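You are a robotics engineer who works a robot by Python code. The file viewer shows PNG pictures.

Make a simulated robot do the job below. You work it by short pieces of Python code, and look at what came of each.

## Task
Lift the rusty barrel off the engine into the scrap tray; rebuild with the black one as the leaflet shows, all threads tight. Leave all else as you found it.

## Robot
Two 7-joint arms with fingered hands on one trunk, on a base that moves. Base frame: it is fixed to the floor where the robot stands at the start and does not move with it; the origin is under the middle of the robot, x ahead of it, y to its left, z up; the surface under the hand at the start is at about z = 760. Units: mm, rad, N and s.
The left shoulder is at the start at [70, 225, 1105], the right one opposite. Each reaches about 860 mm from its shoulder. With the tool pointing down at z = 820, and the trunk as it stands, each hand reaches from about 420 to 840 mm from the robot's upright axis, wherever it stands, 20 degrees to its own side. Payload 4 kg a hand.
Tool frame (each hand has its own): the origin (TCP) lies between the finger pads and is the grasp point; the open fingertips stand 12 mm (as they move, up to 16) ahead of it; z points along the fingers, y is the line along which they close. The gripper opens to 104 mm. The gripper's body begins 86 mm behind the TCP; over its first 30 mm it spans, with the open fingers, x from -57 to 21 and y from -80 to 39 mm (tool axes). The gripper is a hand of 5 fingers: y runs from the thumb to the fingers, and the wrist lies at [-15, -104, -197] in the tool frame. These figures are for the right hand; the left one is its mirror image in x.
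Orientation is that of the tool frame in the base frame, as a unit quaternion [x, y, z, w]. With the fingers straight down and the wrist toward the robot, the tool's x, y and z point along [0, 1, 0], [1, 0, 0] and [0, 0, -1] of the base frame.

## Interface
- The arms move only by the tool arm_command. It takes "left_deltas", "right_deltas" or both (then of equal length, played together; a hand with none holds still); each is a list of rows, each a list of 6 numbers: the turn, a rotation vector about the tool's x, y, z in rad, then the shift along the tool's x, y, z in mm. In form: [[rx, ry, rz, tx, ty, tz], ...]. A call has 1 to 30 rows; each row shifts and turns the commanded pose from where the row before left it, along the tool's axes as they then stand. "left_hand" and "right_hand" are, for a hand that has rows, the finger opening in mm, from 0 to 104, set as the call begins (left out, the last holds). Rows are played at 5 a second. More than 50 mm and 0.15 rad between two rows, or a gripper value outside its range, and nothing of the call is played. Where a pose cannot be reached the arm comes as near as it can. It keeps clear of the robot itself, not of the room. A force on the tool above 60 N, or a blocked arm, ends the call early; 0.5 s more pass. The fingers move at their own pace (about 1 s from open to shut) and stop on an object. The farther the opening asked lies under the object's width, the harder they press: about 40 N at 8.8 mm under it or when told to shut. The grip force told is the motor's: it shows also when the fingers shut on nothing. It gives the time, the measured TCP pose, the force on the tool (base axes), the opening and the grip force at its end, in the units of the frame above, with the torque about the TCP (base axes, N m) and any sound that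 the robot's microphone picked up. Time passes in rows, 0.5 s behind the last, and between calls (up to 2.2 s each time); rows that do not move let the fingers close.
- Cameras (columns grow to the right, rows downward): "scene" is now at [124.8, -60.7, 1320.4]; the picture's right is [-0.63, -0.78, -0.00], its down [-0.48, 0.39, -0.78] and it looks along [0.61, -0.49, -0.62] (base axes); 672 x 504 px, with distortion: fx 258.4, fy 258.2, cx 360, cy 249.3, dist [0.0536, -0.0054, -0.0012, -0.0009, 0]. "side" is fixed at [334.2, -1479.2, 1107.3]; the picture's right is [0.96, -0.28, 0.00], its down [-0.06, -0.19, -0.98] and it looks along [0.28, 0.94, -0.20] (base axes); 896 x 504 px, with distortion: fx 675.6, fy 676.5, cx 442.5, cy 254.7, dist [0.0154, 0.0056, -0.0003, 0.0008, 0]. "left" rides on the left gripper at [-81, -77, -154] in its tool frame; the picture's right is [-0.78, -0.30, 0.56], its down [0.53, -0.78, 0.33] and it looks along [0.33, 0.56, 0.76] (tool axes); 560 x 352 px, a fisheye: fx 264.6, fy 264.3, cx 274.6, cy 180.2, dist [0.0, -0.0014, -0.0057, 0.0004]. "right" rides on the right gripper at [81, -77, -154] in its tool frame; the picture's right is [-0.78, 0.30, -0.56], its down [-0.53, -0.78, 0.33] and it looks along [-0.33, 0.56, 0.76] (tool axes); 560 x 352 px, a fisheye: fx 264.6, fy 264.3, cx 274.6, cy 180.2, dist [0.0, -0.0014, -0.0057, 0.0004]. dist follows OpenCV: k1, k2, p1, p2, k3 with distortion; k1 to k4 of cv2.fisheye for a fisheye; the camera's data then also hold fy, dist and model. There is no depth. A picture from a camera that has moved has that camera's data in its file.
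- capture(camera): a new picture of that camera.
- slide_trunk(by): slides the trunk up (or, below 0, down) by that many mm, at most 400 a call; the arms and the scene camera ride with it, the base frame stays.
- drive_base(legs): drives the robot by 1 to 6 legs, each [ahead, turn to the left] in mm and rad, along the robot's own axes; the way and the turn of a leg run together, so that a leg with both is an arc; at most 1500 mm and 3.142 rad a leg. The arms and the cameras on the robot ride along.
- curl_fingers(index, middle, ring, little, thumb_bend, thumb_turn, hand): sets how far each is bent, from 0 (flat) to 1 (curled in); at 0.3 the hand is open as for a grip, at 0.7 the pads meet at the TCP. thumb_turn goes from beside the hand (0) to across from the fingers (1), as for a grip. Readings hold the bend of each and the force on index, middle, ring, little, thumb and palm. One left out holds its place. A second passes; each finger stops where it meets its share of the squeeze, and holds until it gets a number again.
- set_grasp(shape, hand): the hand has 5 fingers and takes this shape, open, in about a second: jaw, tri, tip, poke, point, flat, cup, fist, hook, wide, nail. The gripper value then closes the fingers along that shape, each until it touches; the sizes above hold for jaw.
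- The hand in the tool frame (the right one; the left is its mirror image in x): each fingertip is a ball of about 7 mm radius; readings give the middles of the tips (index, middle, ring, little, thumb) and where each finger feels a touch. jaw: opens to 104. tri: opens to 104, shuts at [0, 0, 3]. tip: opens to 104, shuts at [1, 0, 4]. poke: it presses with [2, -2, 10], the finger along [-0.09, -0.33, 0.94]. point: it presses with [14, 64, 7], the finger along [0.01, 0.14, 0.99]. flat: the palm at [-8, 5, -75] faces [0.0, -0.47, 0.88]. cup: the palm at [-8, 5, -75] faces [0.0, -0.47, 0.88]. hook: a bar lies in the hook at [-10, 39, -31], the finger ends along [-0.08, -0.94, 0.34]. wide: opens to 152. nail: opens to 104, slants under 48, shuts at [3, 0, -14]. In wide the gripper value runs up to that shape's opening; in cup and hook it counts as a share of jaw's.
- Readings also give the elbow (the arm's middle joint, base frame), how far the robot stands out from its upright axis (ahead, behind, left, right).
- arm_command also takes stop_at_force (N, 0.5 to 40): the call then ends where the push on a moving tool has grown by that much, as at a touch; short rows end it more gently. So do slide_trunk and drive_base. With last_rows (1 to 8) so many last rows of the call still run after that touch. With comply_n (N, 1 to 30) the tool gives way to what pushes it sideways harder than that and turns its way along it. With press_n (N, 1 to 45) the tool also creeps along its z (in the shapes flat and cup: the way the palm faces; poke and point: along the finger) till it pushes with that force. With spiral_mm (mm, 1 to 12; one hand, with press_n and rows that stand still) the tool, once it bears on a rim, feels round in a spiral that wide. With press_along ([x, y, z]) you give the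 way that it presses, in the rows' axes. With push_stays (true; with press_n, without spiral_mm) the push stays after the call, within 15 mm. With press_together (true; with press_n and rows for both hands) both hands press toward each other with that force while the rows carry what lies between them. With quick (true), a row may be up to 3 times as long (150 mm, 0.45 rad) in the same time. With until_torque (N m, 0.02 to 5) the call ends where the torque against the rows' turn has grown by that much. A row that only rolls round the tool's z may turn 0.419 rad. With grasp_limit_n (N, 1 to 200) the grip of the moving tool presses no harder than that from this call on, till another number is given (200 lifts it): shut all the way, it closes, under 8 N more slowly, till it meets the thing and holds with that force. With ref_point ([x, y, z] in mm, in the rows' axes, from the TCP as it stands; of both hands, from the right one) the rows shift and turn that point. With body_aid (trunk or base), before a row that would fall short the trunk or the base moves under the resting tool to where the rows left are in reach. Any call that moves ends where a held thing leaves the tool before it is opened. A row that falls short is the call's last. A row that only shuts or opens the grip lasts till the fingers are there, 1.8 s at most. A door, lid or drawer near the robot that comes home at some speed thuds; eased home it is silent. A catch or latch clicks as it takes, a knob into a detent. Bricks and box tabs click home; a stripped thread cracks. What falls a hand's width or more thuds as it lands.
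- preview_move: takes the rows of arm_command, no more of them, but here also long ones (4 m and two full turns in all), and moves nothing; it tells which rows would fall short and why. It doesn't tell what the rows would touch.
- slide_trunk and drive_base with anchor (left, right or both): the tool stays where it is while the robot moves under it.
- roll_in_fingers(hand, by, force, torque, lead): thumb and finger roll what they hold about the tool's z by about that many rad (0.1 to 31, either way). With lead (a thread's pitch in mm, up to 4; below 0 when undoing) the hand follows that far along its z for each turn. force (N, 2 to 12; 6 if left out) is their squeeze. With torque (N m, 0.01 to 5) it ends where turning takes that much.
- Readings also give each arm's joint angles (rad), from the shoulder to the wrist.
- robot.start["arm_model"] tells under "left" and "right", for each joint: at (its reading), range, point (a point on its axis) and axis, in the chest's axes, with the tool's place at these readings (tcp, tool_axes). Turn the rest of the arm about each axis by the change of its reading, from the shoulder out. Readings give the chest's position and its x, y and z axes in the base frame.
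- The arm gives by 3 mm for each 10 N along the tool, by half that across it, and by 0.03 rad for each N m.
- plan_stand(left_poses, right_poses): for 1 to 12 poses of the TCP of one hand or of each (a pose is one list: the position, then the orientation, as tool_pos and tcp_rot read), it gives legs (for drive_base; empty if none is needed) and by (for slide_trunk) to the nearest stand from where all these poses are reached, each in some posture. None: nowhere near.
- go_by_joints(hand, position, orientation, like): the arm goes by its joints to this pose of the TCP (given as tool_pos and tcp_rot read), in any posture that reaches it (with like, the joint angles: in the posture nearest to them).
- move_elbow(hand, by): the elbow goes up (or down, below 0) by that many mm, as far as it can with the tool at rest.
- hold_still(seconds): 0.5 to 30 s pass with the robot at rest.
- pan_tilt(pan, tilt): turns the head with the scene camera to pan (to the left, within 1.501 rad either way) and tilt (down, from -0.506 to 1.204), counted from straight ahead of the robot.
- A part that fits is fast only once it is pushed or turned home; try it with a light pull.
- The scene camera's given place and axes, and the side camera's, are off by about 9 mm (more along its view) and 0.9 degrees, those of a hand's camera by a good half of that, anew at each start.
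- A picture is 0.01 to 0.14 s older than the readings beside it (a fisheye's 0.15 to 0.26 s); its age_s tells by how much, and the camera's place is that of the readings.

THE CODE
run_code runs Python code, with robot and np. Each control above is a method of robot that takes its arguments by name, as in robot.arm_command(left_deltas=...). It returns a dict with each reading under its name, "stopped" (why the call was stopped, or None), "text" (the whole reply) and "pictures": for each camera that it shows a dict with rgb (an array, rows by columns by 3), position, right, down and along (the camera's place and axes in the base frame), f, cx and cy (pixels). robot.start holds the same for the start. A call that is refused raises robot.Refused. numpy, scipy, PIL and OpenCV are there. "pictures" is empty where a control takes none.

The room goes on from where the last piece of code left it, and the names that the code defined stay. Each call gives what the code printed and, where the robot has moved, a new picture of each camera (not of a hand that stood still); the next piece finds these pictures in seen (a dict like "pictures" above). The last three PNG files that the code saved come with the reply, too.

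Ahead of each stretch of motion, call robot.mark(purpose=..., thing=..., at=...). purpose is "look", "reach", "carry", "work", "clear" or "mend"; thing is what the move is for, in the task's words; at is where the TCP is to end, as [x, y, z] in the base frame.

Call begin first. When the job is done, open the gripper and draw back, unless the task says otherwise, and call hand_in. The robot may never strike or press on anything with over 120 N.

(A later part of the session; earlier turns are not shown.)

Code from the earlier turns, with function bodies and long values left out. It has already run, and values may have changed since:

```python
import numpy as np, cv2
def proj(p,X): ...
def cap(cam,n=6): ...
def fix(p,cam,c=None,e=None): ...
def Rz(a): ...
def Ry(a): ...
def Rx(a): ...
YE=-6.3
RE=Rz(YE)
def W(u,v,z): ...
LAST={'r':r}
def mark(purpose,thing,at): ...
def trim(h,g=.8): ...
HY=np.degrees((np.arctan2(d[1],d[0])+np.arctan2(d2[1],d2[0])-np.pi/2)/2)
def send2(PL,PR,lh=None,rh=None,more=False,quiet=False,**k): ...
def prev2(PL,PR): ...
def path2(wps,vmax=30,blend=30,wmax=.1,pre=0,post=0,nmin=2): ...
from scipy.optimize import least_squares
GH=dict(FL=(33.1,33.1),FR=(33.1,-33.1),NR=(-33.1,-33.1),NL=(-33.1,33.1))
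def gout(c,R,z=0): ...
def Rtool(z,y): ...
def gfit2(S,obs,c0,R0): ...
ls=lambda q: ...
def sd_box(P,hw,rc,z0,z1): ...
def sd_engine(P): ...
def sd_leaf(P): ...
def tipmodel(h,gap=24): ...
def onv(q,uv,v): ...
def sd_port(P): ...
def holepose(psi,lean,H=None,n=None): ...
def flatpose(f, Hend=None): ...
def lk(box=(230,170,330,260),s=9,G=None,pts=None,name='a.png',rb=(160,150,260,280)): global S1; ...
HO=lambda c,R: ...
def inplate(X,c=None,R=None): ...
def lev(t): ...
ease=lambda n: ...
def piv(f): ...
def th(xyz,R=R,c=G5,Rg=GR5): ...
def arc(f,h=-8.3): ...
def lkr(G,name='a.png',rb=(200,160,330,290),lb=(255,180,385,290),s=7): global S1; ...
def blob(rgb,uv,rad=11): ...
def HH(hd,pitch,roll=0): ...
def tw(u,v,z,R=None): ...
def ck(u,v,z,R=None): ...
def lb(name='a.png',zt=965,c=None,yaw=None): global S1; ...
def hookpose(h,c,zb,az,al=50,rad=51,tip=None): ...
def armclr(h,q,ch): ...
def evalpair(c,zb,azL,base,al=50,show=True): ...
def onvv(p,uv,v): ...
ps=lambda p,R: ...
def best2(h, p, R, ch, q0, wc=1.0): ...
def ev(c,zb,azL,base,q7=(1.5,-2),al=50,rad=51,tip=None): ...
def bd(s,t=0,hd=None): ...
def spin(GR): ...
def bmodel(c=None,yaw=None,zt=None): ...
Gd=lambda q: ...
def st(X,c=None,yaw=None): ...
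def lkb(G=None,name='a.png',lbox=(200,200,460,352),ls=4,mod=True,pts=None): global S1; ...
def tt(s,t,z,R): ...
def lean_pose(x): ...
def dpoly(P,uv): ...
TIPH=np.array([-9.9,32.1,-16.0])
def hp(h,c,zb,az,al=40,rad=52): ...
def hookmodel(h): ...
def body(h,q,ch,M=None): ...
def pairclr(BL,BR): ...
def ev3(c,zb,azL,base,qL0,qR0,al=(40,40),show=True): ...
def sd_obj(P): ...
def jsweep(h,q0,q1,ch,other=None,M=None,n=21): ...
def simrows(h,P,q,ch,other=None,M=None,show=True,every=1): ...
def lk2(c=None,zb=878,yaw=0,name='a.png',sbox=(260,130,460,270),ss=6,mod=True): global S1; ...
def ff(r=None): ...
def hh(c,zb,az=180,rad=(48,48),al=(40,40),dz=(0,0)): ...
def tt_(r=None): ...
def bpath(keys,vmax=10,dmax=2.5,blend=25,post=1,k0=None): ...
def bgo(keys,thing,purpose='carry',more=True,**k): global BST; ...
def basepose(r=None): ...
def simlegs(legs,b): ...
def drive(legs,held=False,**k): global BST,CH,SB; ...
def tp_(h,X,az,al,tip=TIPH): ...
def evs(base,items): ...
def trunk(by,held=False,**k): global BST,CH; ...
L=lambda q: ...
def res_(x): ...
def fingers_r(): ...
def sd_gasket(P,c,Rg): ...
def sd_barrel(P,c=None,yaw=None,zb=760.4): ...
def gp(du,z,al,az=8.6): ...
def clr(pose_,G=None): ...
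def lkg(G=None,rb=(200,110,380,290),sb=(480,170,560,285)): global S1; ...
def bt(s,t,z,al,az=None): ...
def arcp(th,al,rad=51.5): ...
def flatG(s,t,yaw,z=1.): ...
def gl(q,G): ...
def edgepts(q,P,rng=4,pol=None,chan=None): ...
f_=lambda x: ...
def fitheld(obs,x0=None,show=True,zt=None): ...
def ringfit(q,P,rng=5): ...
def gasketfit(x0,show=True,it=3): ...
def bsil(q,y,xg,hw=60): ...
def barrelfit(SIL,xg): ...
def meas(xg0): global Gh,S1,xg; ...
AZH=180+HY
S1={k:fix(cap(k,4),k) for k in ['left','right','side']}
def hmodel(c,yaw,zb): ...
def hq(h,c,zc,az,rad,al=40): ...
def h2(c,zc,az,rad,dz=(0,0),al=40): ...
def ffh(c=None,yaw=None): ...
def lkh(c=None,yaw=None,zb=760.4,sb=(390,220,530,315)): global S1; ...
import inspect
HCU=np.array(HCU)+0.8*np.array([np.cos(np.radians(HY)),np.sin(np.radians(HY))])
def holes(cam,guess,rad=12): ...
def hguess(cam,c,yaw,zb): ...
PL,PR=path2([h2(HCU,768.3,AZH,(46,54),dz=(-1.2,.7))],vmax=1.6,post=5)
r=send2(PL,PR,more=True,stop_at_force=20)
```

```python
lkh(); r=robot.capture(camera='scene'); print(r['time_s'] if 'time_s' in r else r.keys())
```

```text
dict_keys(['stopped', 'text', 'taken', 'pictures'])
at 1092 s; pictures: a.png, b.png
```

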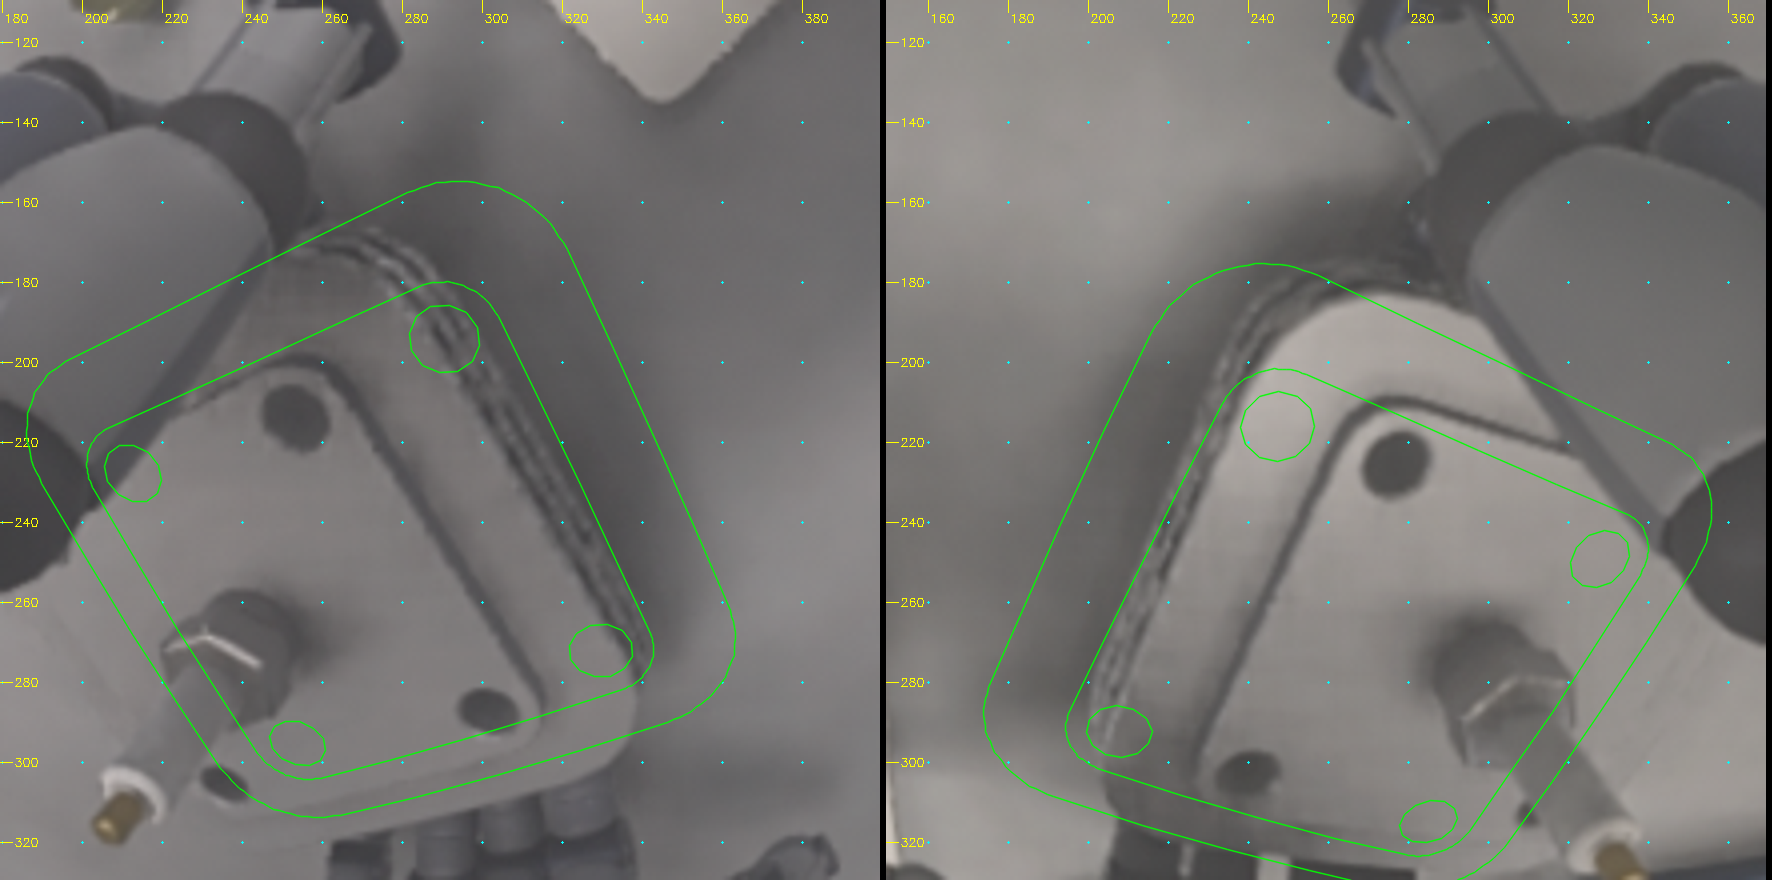

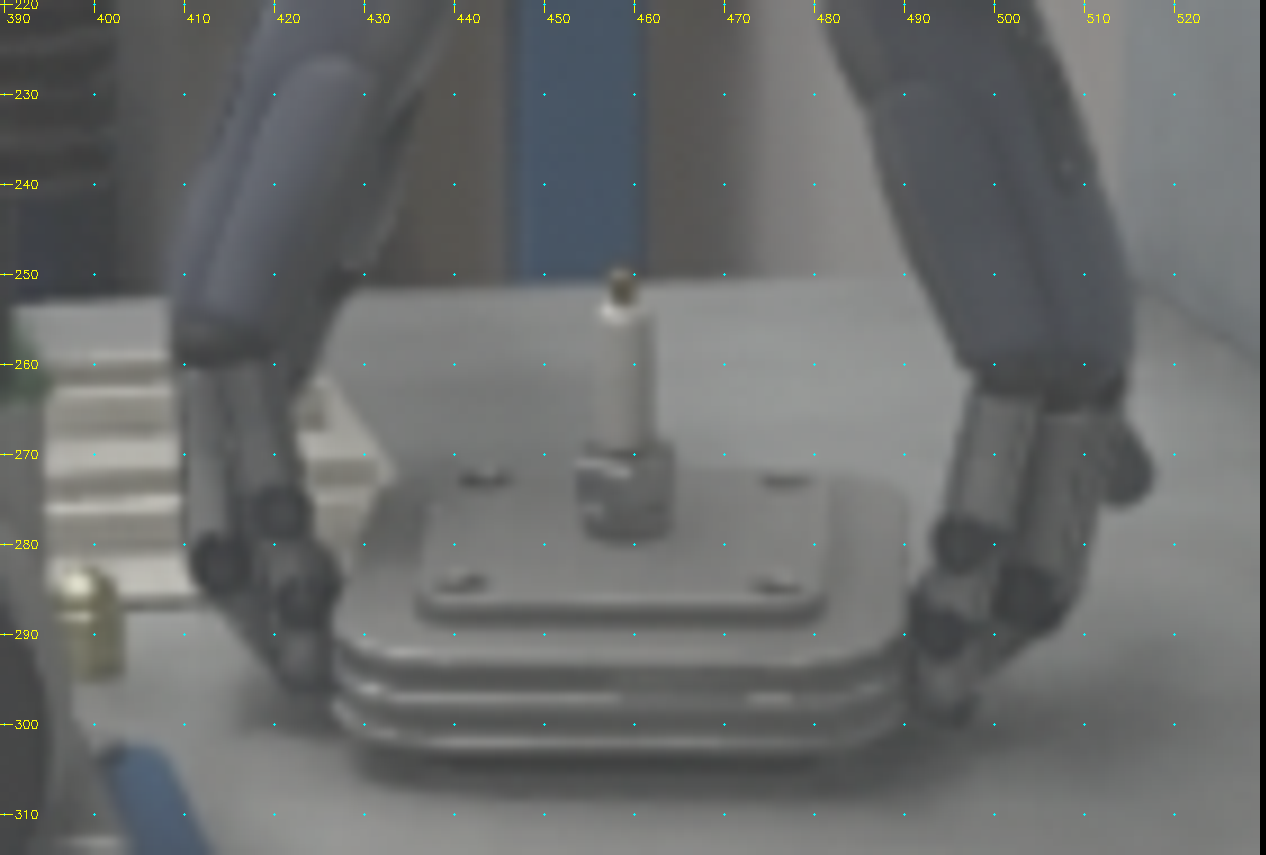

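```python
print(r['text'][:1500], r['taken'])
def fithead(obs,x0,show=True):
    """obs: (cam,key,uv); key hole name or 'P' (plug terminal top); x=(u,v,z bottom,yaw,tilt about u,tilt about v)"""
    def Gp(x): return W(*x[:3]),RE@Ry(x[5])@Rx(x[4])@Rz(x[3])
    loc=lambda k:np.array([0,0,95.]) if k=='P' else np.r_[GH[k],38.5]
    f=lambda x:np.concatenate([np.ravel(proj(S1[c],Gp(x)[0]+Gp(x)[1]@loc(k)))-uv for c,k,uv in obs])
    o=least_squares(f,x0)
    if show: print('u,v,zb,yaw,tilt_u,tilt_v',np.round(o.x,2),'res',np.round(o.fun,1))
    return o.x,Gp(o.x)
obs=[('left','NL',(253.3,213.8)),('left','FL',(301.5,287.3)),('left','FR',(235.5,305.3)),('left','P',(208,315)),('right','FL',(277,225.5)),('right','NL',(240,302.6)),('right','P',(333,326)),
('side','NL',(443.5,272.8)),('side','FL',(476.5,273)),('side','NR',(440.8,284.3)),('side','FR',(475.5,284.6)),('side','P',(458.3,250.5))]
x,G=fithead(obs,[HCU[0],HCU[1]-15,762,HY,0,0]); 
x2,_=fithead([o for o in obs if o[0]=='left'],x); x3,_=fithead([o for o in obs if o[0]!='side'],x)
print(GH)
```

```text
taken 
u,v,zb,yaw,tilt_u,tilt_v [187.15 131.91 762.24 -15.37   4.99  -1.56] res [ 3.1  0.2  1.8 -0.8  1.9 -0.1  3.9 -0.7  2.7  3.2  2.8  1.8  1.5  3.6 -0.8  1.5  0.1  1.9 -1.3  1.3 -0.4  1.7  0.   1.1]
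u,v,zb,yaw,tilt_u,tilt_v [185.72 132.13 764.34 -15.22   5.6   -1.71] res [ 0.2  0.  -0.2 -0.2  0.1  0.1 -0.1  0.1]
u,v,zb,yaw,tilt_u,tilt_v [186.94 131.62 761.01 -15.42   5.28  -1.62] res [ 2.9 -0.2  1.2 -1.5  1.9 -1.1  3.7 -1.8  3.1  2.9  3.2  1.2  1.7  2.4]
{'FL': (33.1, 33.1), 'FR': (33.1, -33.1), 'NR': (-33.1, -33.1), 'NL': (-33.1, 33.1)}
at 1092 s; pictures: none, as the robot has not moved
```

```python
HX=x3.copy()
def track(x0,show=True,cams=('left','right')):
    global S1
    S1={k:fix(cap(k,1),k) for k in cams}
    x=np.array(x0,float)
    for it in range(2):
        p,R=W(*x[:3]),RE@Ry(x[5])@Rx(x[4])@Rz(x[3]); obs=[]
        for cam,ks in (('left',('NL','FL')),('right',('FL','NL'))):
            if cam not in cams: continue
            g={k:np.ravel(proj(S1[cam],p+R@np.r_[GH[k],38.5])) for k in ks}
            for k,v in holes(cam,g,15).items(): obs.append((cam,k,v[:2]))
        if it==0: print([(c,k,np.round(v,1).tolist()) for c,k,v in obs])
        return obs
for i in range(3):
    r=robot.hold_still(seconds=.5); LAST['r']=r
    print(r['time_s'],np.round(RE.T@r['left_ft_force'],1),np.round(RE.T@r['right_ft_force'],1)); ffh(HX[:2],HX[3]); print(r['left_bend'],r['right_bend'],r['left_gripper_force'],r['right_gripper_force'])
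    track(HX)
lkh(HX[:2],HX[3],763)
```

```text
1092.7 [-4.8  2.5 -3.5] [ 5.3 -1.6  3.2]
  ffL [2.0, 0.0, 4.9, 0.0, 0.1, 0.0] ffR [0.1, 9.0, 9.8, 0.4, 0.0, 0.1]
   left [[-44.8, 50.1, 768.3], [-45.8, 28.7, 768.0], [-47.2, 16.8, 768.6], [-70.1, -12.8, 772.4]]
   right [[57.6, 27.8, 767.5], [56.3, 15.3, 766.2], [52.7, 5.1, 767.2], [65.8, -20.5, 773.7]]
[0.47, 0.46, 0.45, 0.32, 0.34, 0.11] [0.43, 0.41, 0.42, 0.33, 0.34, 0.15] 3.2 9.6
[('left', 'NL', [258.0, 209.7]), ('left', 'FL', [307.9, 296.8]), ('right', 'FL', [284.1, 218.6]), ('right', 'NL', [236.1, 296.7])]
1093.6 [-5.8  0.8  0.4] [4.3 0.9 4.5]
  ffL [1.1, 0.2, 8.5, 0.1, 0.0, 0.0] ffR [4.6, 0.1, 11.2, 0.6, 0.0, 0.1]
   left [[-50.7, 41.0, 767.5], [-46.9, 26.7, 768.9], [-51.3, 12.5, 767.1], [-69.7, -15.2, 775.1]]
   right [[56.8, 31.0, 768.8], [53.1, 16.6, 766.8], [54.1, 5.3, 767.6], [65.8, -20.7, 774.9]]
[0.43, 0.44, 0.41, 0.32, 0.34, 0.11] [0.43, 0.42, 0.41, 0.33, 0.34, 0.15] 4.8 8.2
[('left', 'NL', [259.7, 215.3]), ('left', 'FL', [305.3, 288.9]), ('right', 'FL', [281.3, 221.1]), ('right', 'NL', [238.8, 298.4])]
1094.5 [-3.1  0.8  4. ] [ 5.6 -2.3  3.3]
  ffL [3.7, 7.6, 0.8, 0.0, 0.0, 0.1] ffR [1.6, 10.5, 3.5, 0.0, 0.0, 0.0]
   left [[-52.2, 38.6, 768.4], [-46.1, 26.6, 767.2], [-54.8, 4.5, 768.0], [-67.5, -13.5, 775.7]]
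   right [[53.3, 39.0, 769.7], [51.1, 18.8, 768.2], [53.4, 5.1, 769.1], [71.6, -24.3, 775.4]]
[0.41, 0.42, 0.38, 0.32, 0.34, 0.11] [0.46, 0.44, 0.43, 0.32, 0.34, 0.15] 6.3 7.5
[('left', 'NL', [253.2, 214.7]), ('left', 'FL', [302.8, 288.1]), ('right', 'FL', [275.9, 228.5]), ('right', 'NL', [235.9, 308.9])]
at 1096 s; pictures: scene, side, a.png, b.png
```

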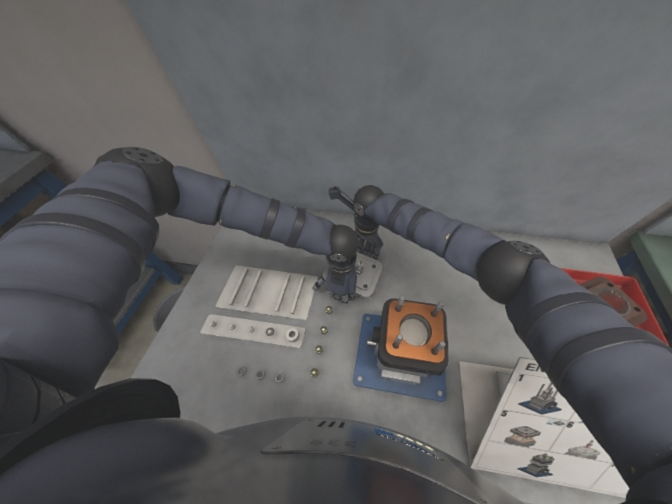

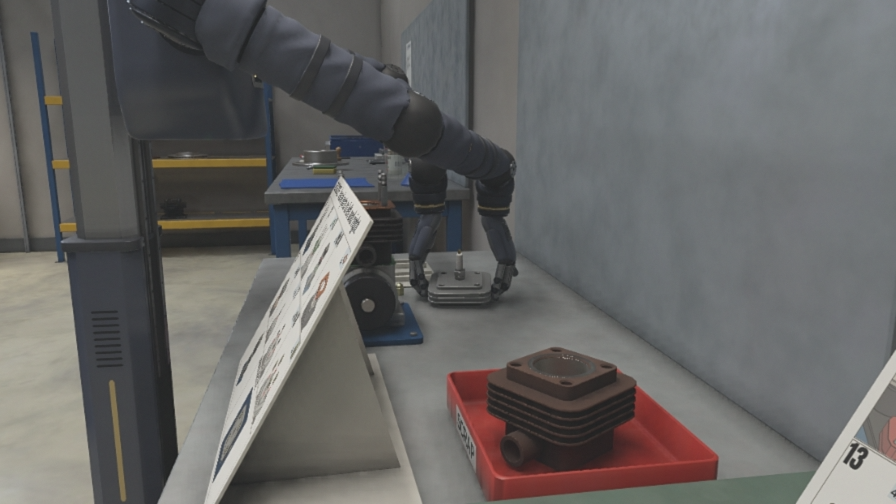

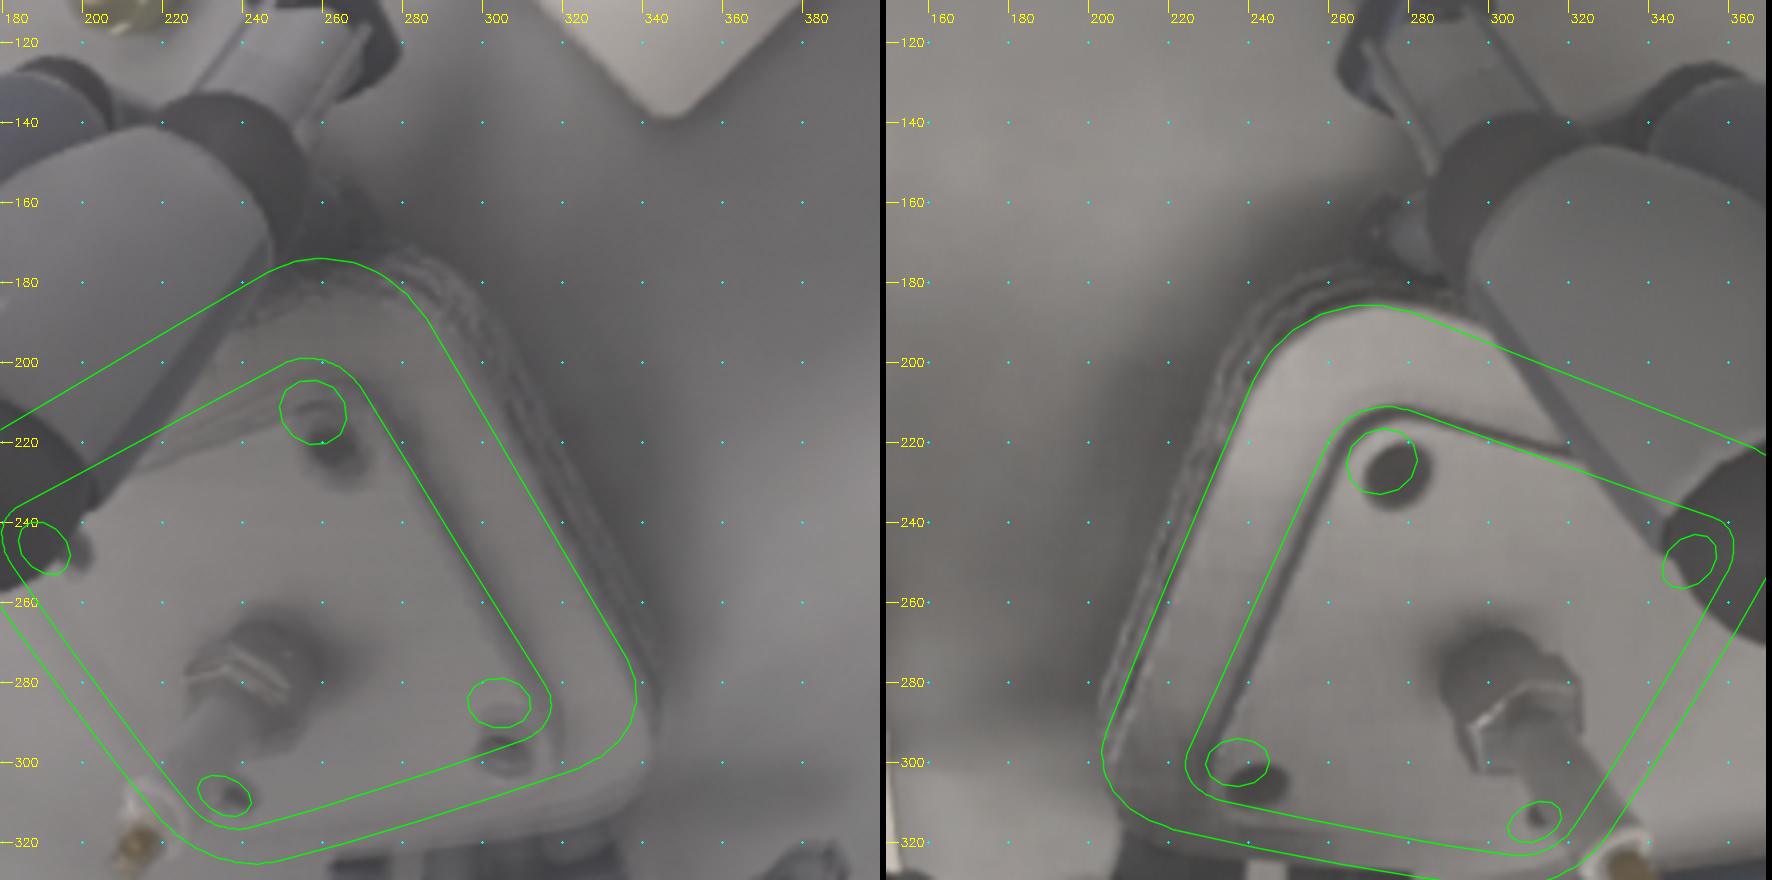

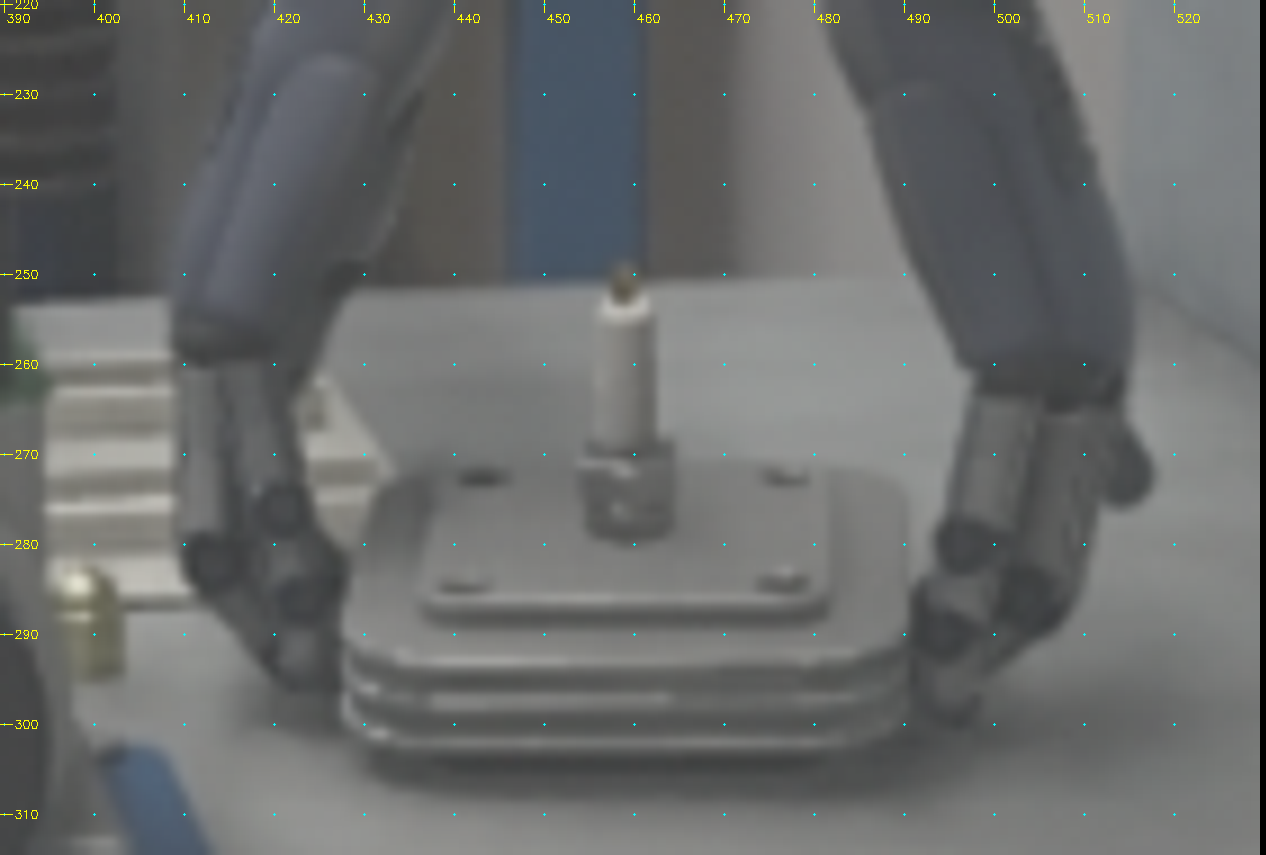

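```python
def hpose(x): return W(*x[:3]),RE@Ry(x[5])@Rx(x[4])@Rz(x[3])
def track(x0,n=1,show=True):
    global S1
    S1={k:fix(cap(k,n),k) for k in ('left','right')}
    p,R=hpose(x0); obs=[]
    for cam,ks in (('left',('NL','FL')),('right',('FL','NL'))):
        g={k:np.ravel(proj(S1[cam],p+R@np.r_[GH[k],38.5])) for k in ks}
        for k,v in holes(cam,g,16).items(): obs.append((cam,k,v[:2]))
        im=S1[cam]['rgb'].astype(float); m=((im[...,0]-im[...,2])>28)&(im[...,0]>70); u,v=np.ravel(proj(S1[cam],p+R@[0,0,93.]))
        yy,xx=np.nonzero(m); k=np.hypot(xx-u,yy-v)<40
        if k.sum()>15: obs.append((cam,'P',(xx[k].mean(),yy[k].mean())))
    if show: print([(c,k,np.round(v,1).tolist()) for c,k,v in obs])
    return obs
HCU=np.array([187.,131.]); HY=-15.4; AZH=180+HY
PL,PR=path2([h2(HCU,770.5,AZH,(51,51)),h2(HCU,774,AZH,(51,51))],vmax=5,blend=3,post=2)
print(len(PL)); prev2(PL,PR)
mark('mend','cylinder head',PL[-1][0])
r=send2(PL,PR,more=True); ffh()
for i in range(2):
    r=robot.hold_still(seconds=.5); LAST['r']=r
    print(r['time_s'],np.round(RE.T@r['left_ft_force'],1),np.round(RE.T@r['right_ft_force'],1)); ffh()
lkh(HCU,HY,769)
```

```text
10
10 every row is in reach
left fingertips at the last pose, as now bent (base frame): [[674.0, -250.0, 774.0], [674.0, -263.0, 773.0], [661.0, -280.0, 774.0], [645.0, -293.0, 782.0], [648.0, -195.0, 810.0]]
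right fingertips at the last pose, as now bent (base frame): [[772.0, -282.0, 773.0], [763.0, -296.0, 771.0], [762.0, -310.0, 773.0], [768.0, -341.0, 778.0], [832.0, -267.0, 806.0]]
t 1098.2 left uvz [170.92 149.66 803.3 ] rpy [  2.39  39.85 174.13] F [-2.65  0.31 -4.  ] M [ 0.06 -0.09 -0.03] gap 54.3 grip 2.6 stop: None
    ff [0.7, 1.1, 3.5, 0.0, 0.1, 0.0] tips [-3.9, 46.5, 1.8] [-51.3, 52.5, -47.7] q [1.312, 0.442, -2.0, 1.787, 1.126, -1.145, -1.693] elbow [  89.2   406.84 1162.4 ] chest z 1250.3 ['f: [2.269, -2.967]', 'f: [0.524, -1.745]']
t 1098.2 right uvz [213.   140.32 801.9 ] rpy [  7.84  39.89 -19.84] F [ 2.16 -0.47 -4.3 ] M [0.16 0.09 0.04] gap 54.2 grip 3.1 stop: None
    ff [0.0, 0.0, 5.6, 0.0, 0.0, 0.0] tips [3.2, 44.1, 2.1] [50.8, 52.4, -48.3] q [1.082, -0.023, -1.524, 0.962, 1.199, -1.319, 1.375] elbow [  66.87 -141.82 1097.5 ] chest z 1250.3 ['f: [2.269, -2.967]', 'f: [0.524, -1.745]']
  ffL [0.7, 1.1, 3.5, 0.0, 0.1, 0.0] ffR [0.0, 0.0, 5.6, 0.0, 0.0, 0.0]
   left [[-55.4, 13.1, 772.3], [-48.7, 0.1, 771.9], [-54.0, -14.7, 771.3], [-66.7, -41.0, 779.9]]
   right [[55.0, 15.6, 771.8], [52.0, 2.9, 769.1], [52.7, -9.9, 771.3], [71.0, -37.8, 778.9]]
1098.8 [-3.9  1.3 -4. ] [ 3.7 -1.7 -3. ]
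  ffL [1.7, 0.0, 3.6, 0.1, 0.0, 0.1] ffR [0.0, 0.0, 4.8, 0.7, 0.0, 0.0]
   left [[-44.4, 17.4, 776.7], [-49.4, 0.5, 771.8], [-45.2, -20.5, 773.5], [-67.9, -40.5, 778.7]]
   right [[51.6, 17.5, 771.6], [51.8, 2.1, 769.9], [54.6, -10.6, 770.5], [72.2, -38.2, 776.8]]
1099.4 [-2.9  1.4 -4.4] [ 2.6 -1.5 -4.6]
  ffL [1.1, 1.6, 3.3, 0.0, 0.0, 0.1] ffR [0.0, 0.0, 4.4, 3.1, 0.0, 0.0]
   left [[-57.2, 13.8, 770.9], [-50.7, -0.2, 771.0], [-57.4, -14.7, 771.7], [-68.3, -41.1, 779.2]]
   right [[50.9, 17.2, 771.6], [50.7, 1.0, 771.2], [52.7, -11.0, 770.7], [67.4, -34.5, 779.5]]
at 1100 s; pictures: scene, right, left, side, a.png, b.png
```

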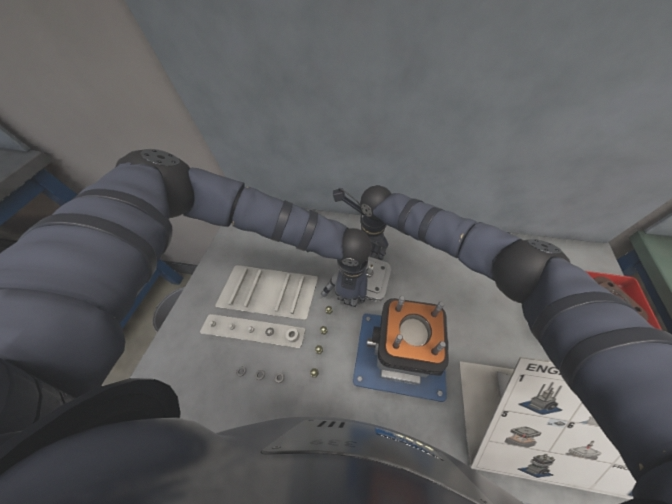

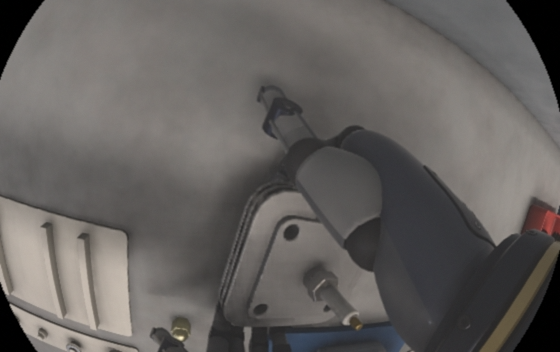

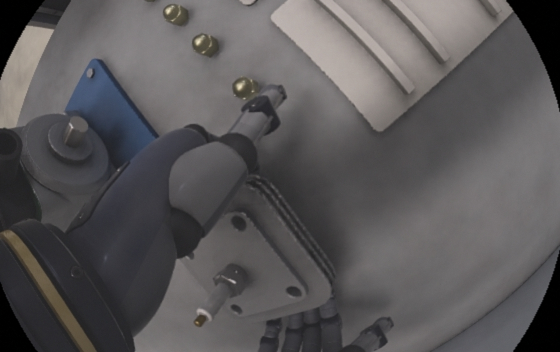

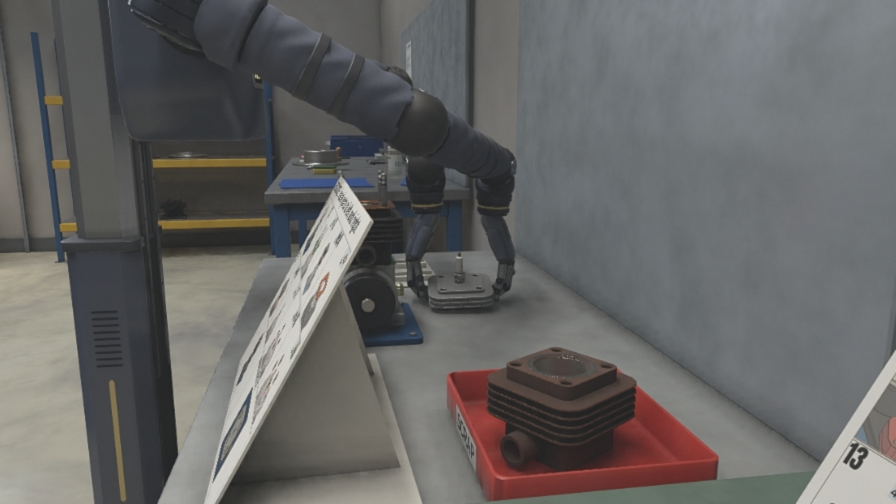

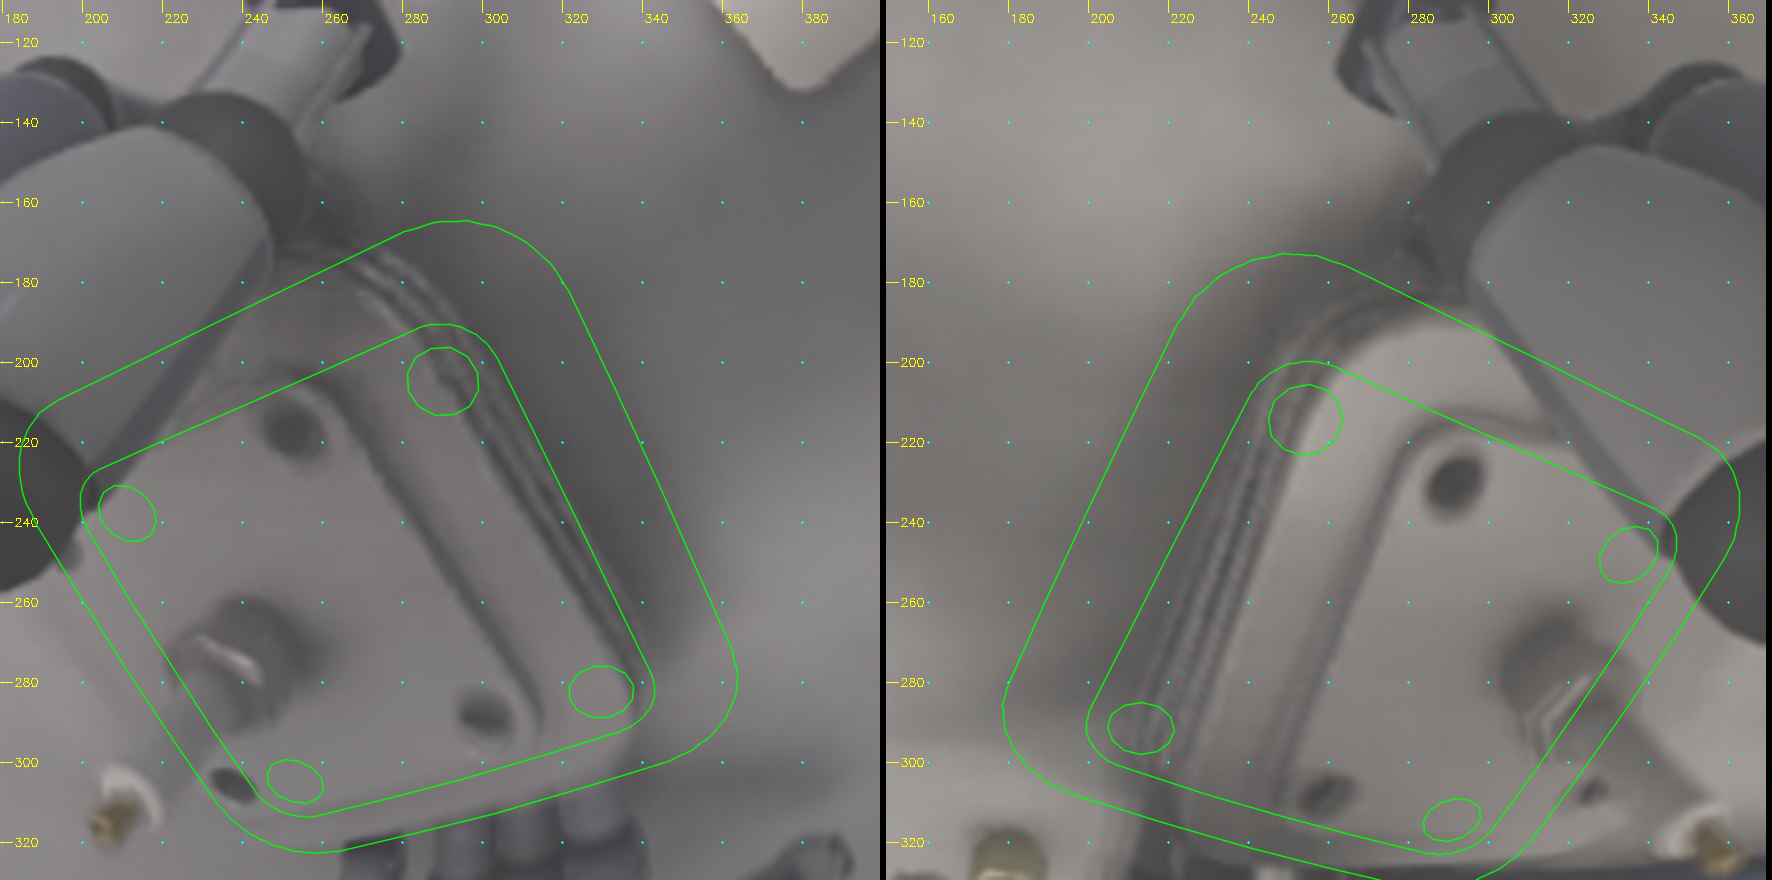

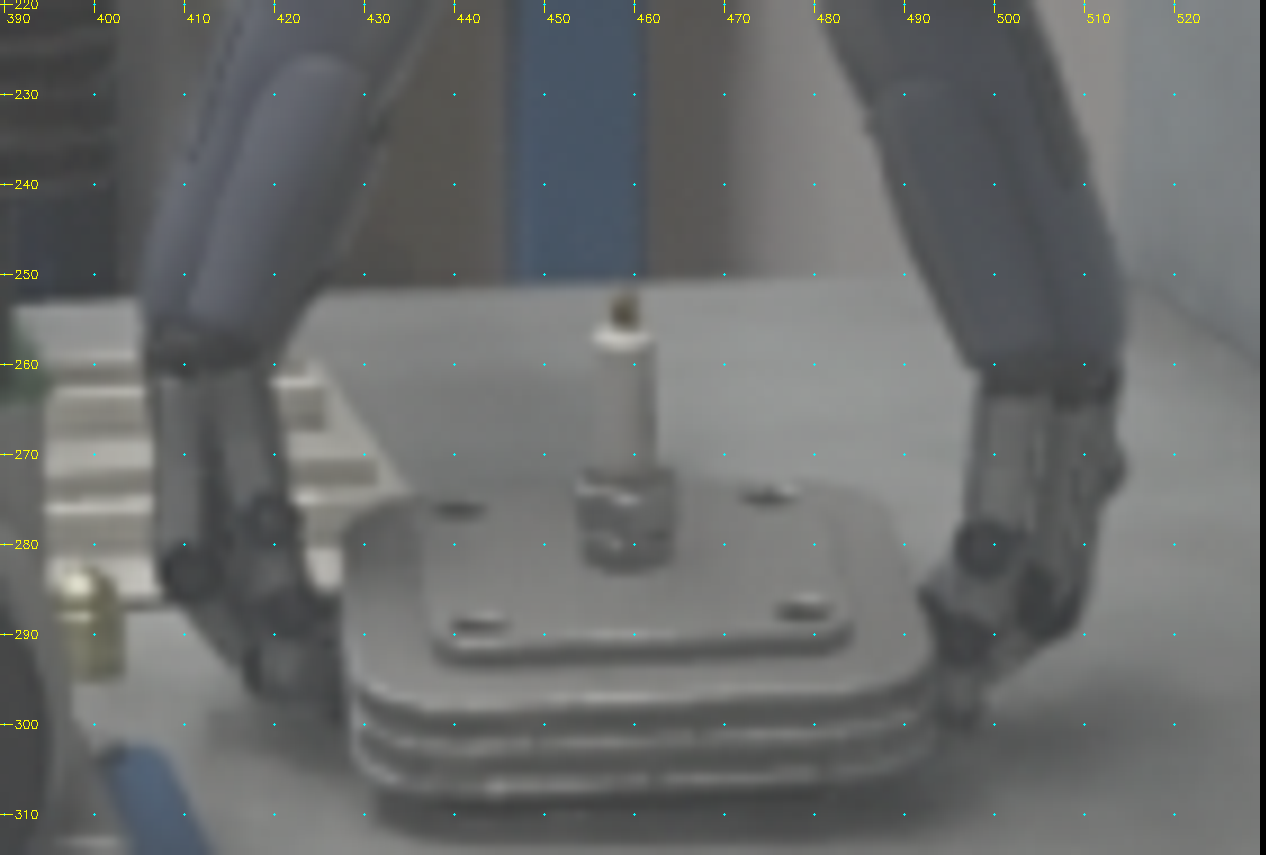

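```python
PL,PR=path2([h2(HCU,769.5,AZH,(53,53)),h2(HCU,769.5,AZH,(64,64)),h2(HCU,773,AZH,(76,76))],vmax=4,blend=3,post=2)
print(len(PL))
mark('mend','cylinder head',PL[-1][0])
r=send2(PL,PR,more=True); ffh()
lkh((188,110),-12,760.4); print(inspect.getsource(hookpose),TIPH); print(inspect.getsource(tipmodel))
```

```text
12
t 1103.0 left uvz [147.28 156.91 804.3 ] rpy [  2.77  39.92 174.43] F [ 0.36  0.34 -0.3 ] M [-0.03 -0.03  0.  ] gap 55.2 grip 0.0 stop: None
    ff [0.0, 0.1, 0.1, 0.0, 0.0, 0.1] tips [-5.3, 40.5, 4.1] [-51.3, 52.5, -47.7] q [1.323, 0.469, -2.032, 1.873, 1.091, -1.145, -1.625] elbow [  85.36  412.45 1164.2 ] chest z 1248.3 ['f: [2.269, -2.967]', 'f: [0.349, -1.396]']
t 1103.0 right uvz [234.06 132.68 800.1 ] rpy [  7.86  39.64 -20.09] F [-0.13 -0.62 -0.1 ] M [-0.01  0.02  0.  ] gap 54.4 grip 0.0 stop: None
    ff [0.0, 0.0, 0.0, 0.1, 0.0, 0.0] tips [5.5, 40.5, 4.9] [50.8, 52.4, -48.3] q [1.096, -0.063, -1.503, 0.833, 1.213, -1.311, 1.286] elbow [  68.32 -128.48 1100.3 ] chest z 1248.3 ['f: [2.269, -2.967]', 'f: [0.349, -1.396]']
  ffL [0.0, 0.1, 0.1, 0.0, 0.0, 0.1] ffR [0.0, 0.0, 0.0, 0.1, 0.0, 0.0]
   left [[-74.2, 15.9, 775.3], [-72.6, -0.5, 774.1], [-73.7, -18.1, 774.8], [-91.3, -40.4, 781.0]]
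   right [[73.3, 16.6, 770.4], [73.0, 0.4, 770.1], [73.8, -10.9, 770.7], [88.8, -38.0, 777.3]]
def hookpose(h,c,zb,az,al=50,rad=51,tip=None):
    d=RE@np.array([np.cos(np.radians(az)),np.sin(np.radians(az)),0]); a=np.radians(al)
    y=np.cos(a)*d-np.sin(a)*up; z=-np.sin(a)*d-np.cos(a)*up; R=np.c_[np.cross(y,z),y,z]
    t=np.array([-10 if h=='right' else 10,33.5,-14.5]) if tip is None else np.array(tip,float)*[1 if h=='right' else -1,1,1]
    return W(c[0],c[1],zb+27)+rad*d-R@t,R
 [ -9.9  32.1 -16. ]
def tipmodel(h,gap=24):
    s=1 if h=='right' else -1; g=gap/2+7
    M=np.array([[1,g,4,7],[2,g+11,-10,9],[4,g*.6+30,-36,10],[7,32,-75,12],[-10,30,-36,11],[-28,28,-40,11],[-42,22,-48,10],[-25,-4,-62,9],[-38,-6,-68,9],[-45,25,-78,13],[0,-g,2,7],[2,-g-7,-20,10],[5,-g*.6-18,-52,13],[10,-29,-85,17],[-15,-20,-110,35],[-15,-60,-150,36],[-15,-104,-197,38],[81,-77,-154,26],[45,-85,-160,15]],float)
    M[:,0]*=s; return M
at 1103 s; pictures: scene, right, left, side, a.png, b.png
```

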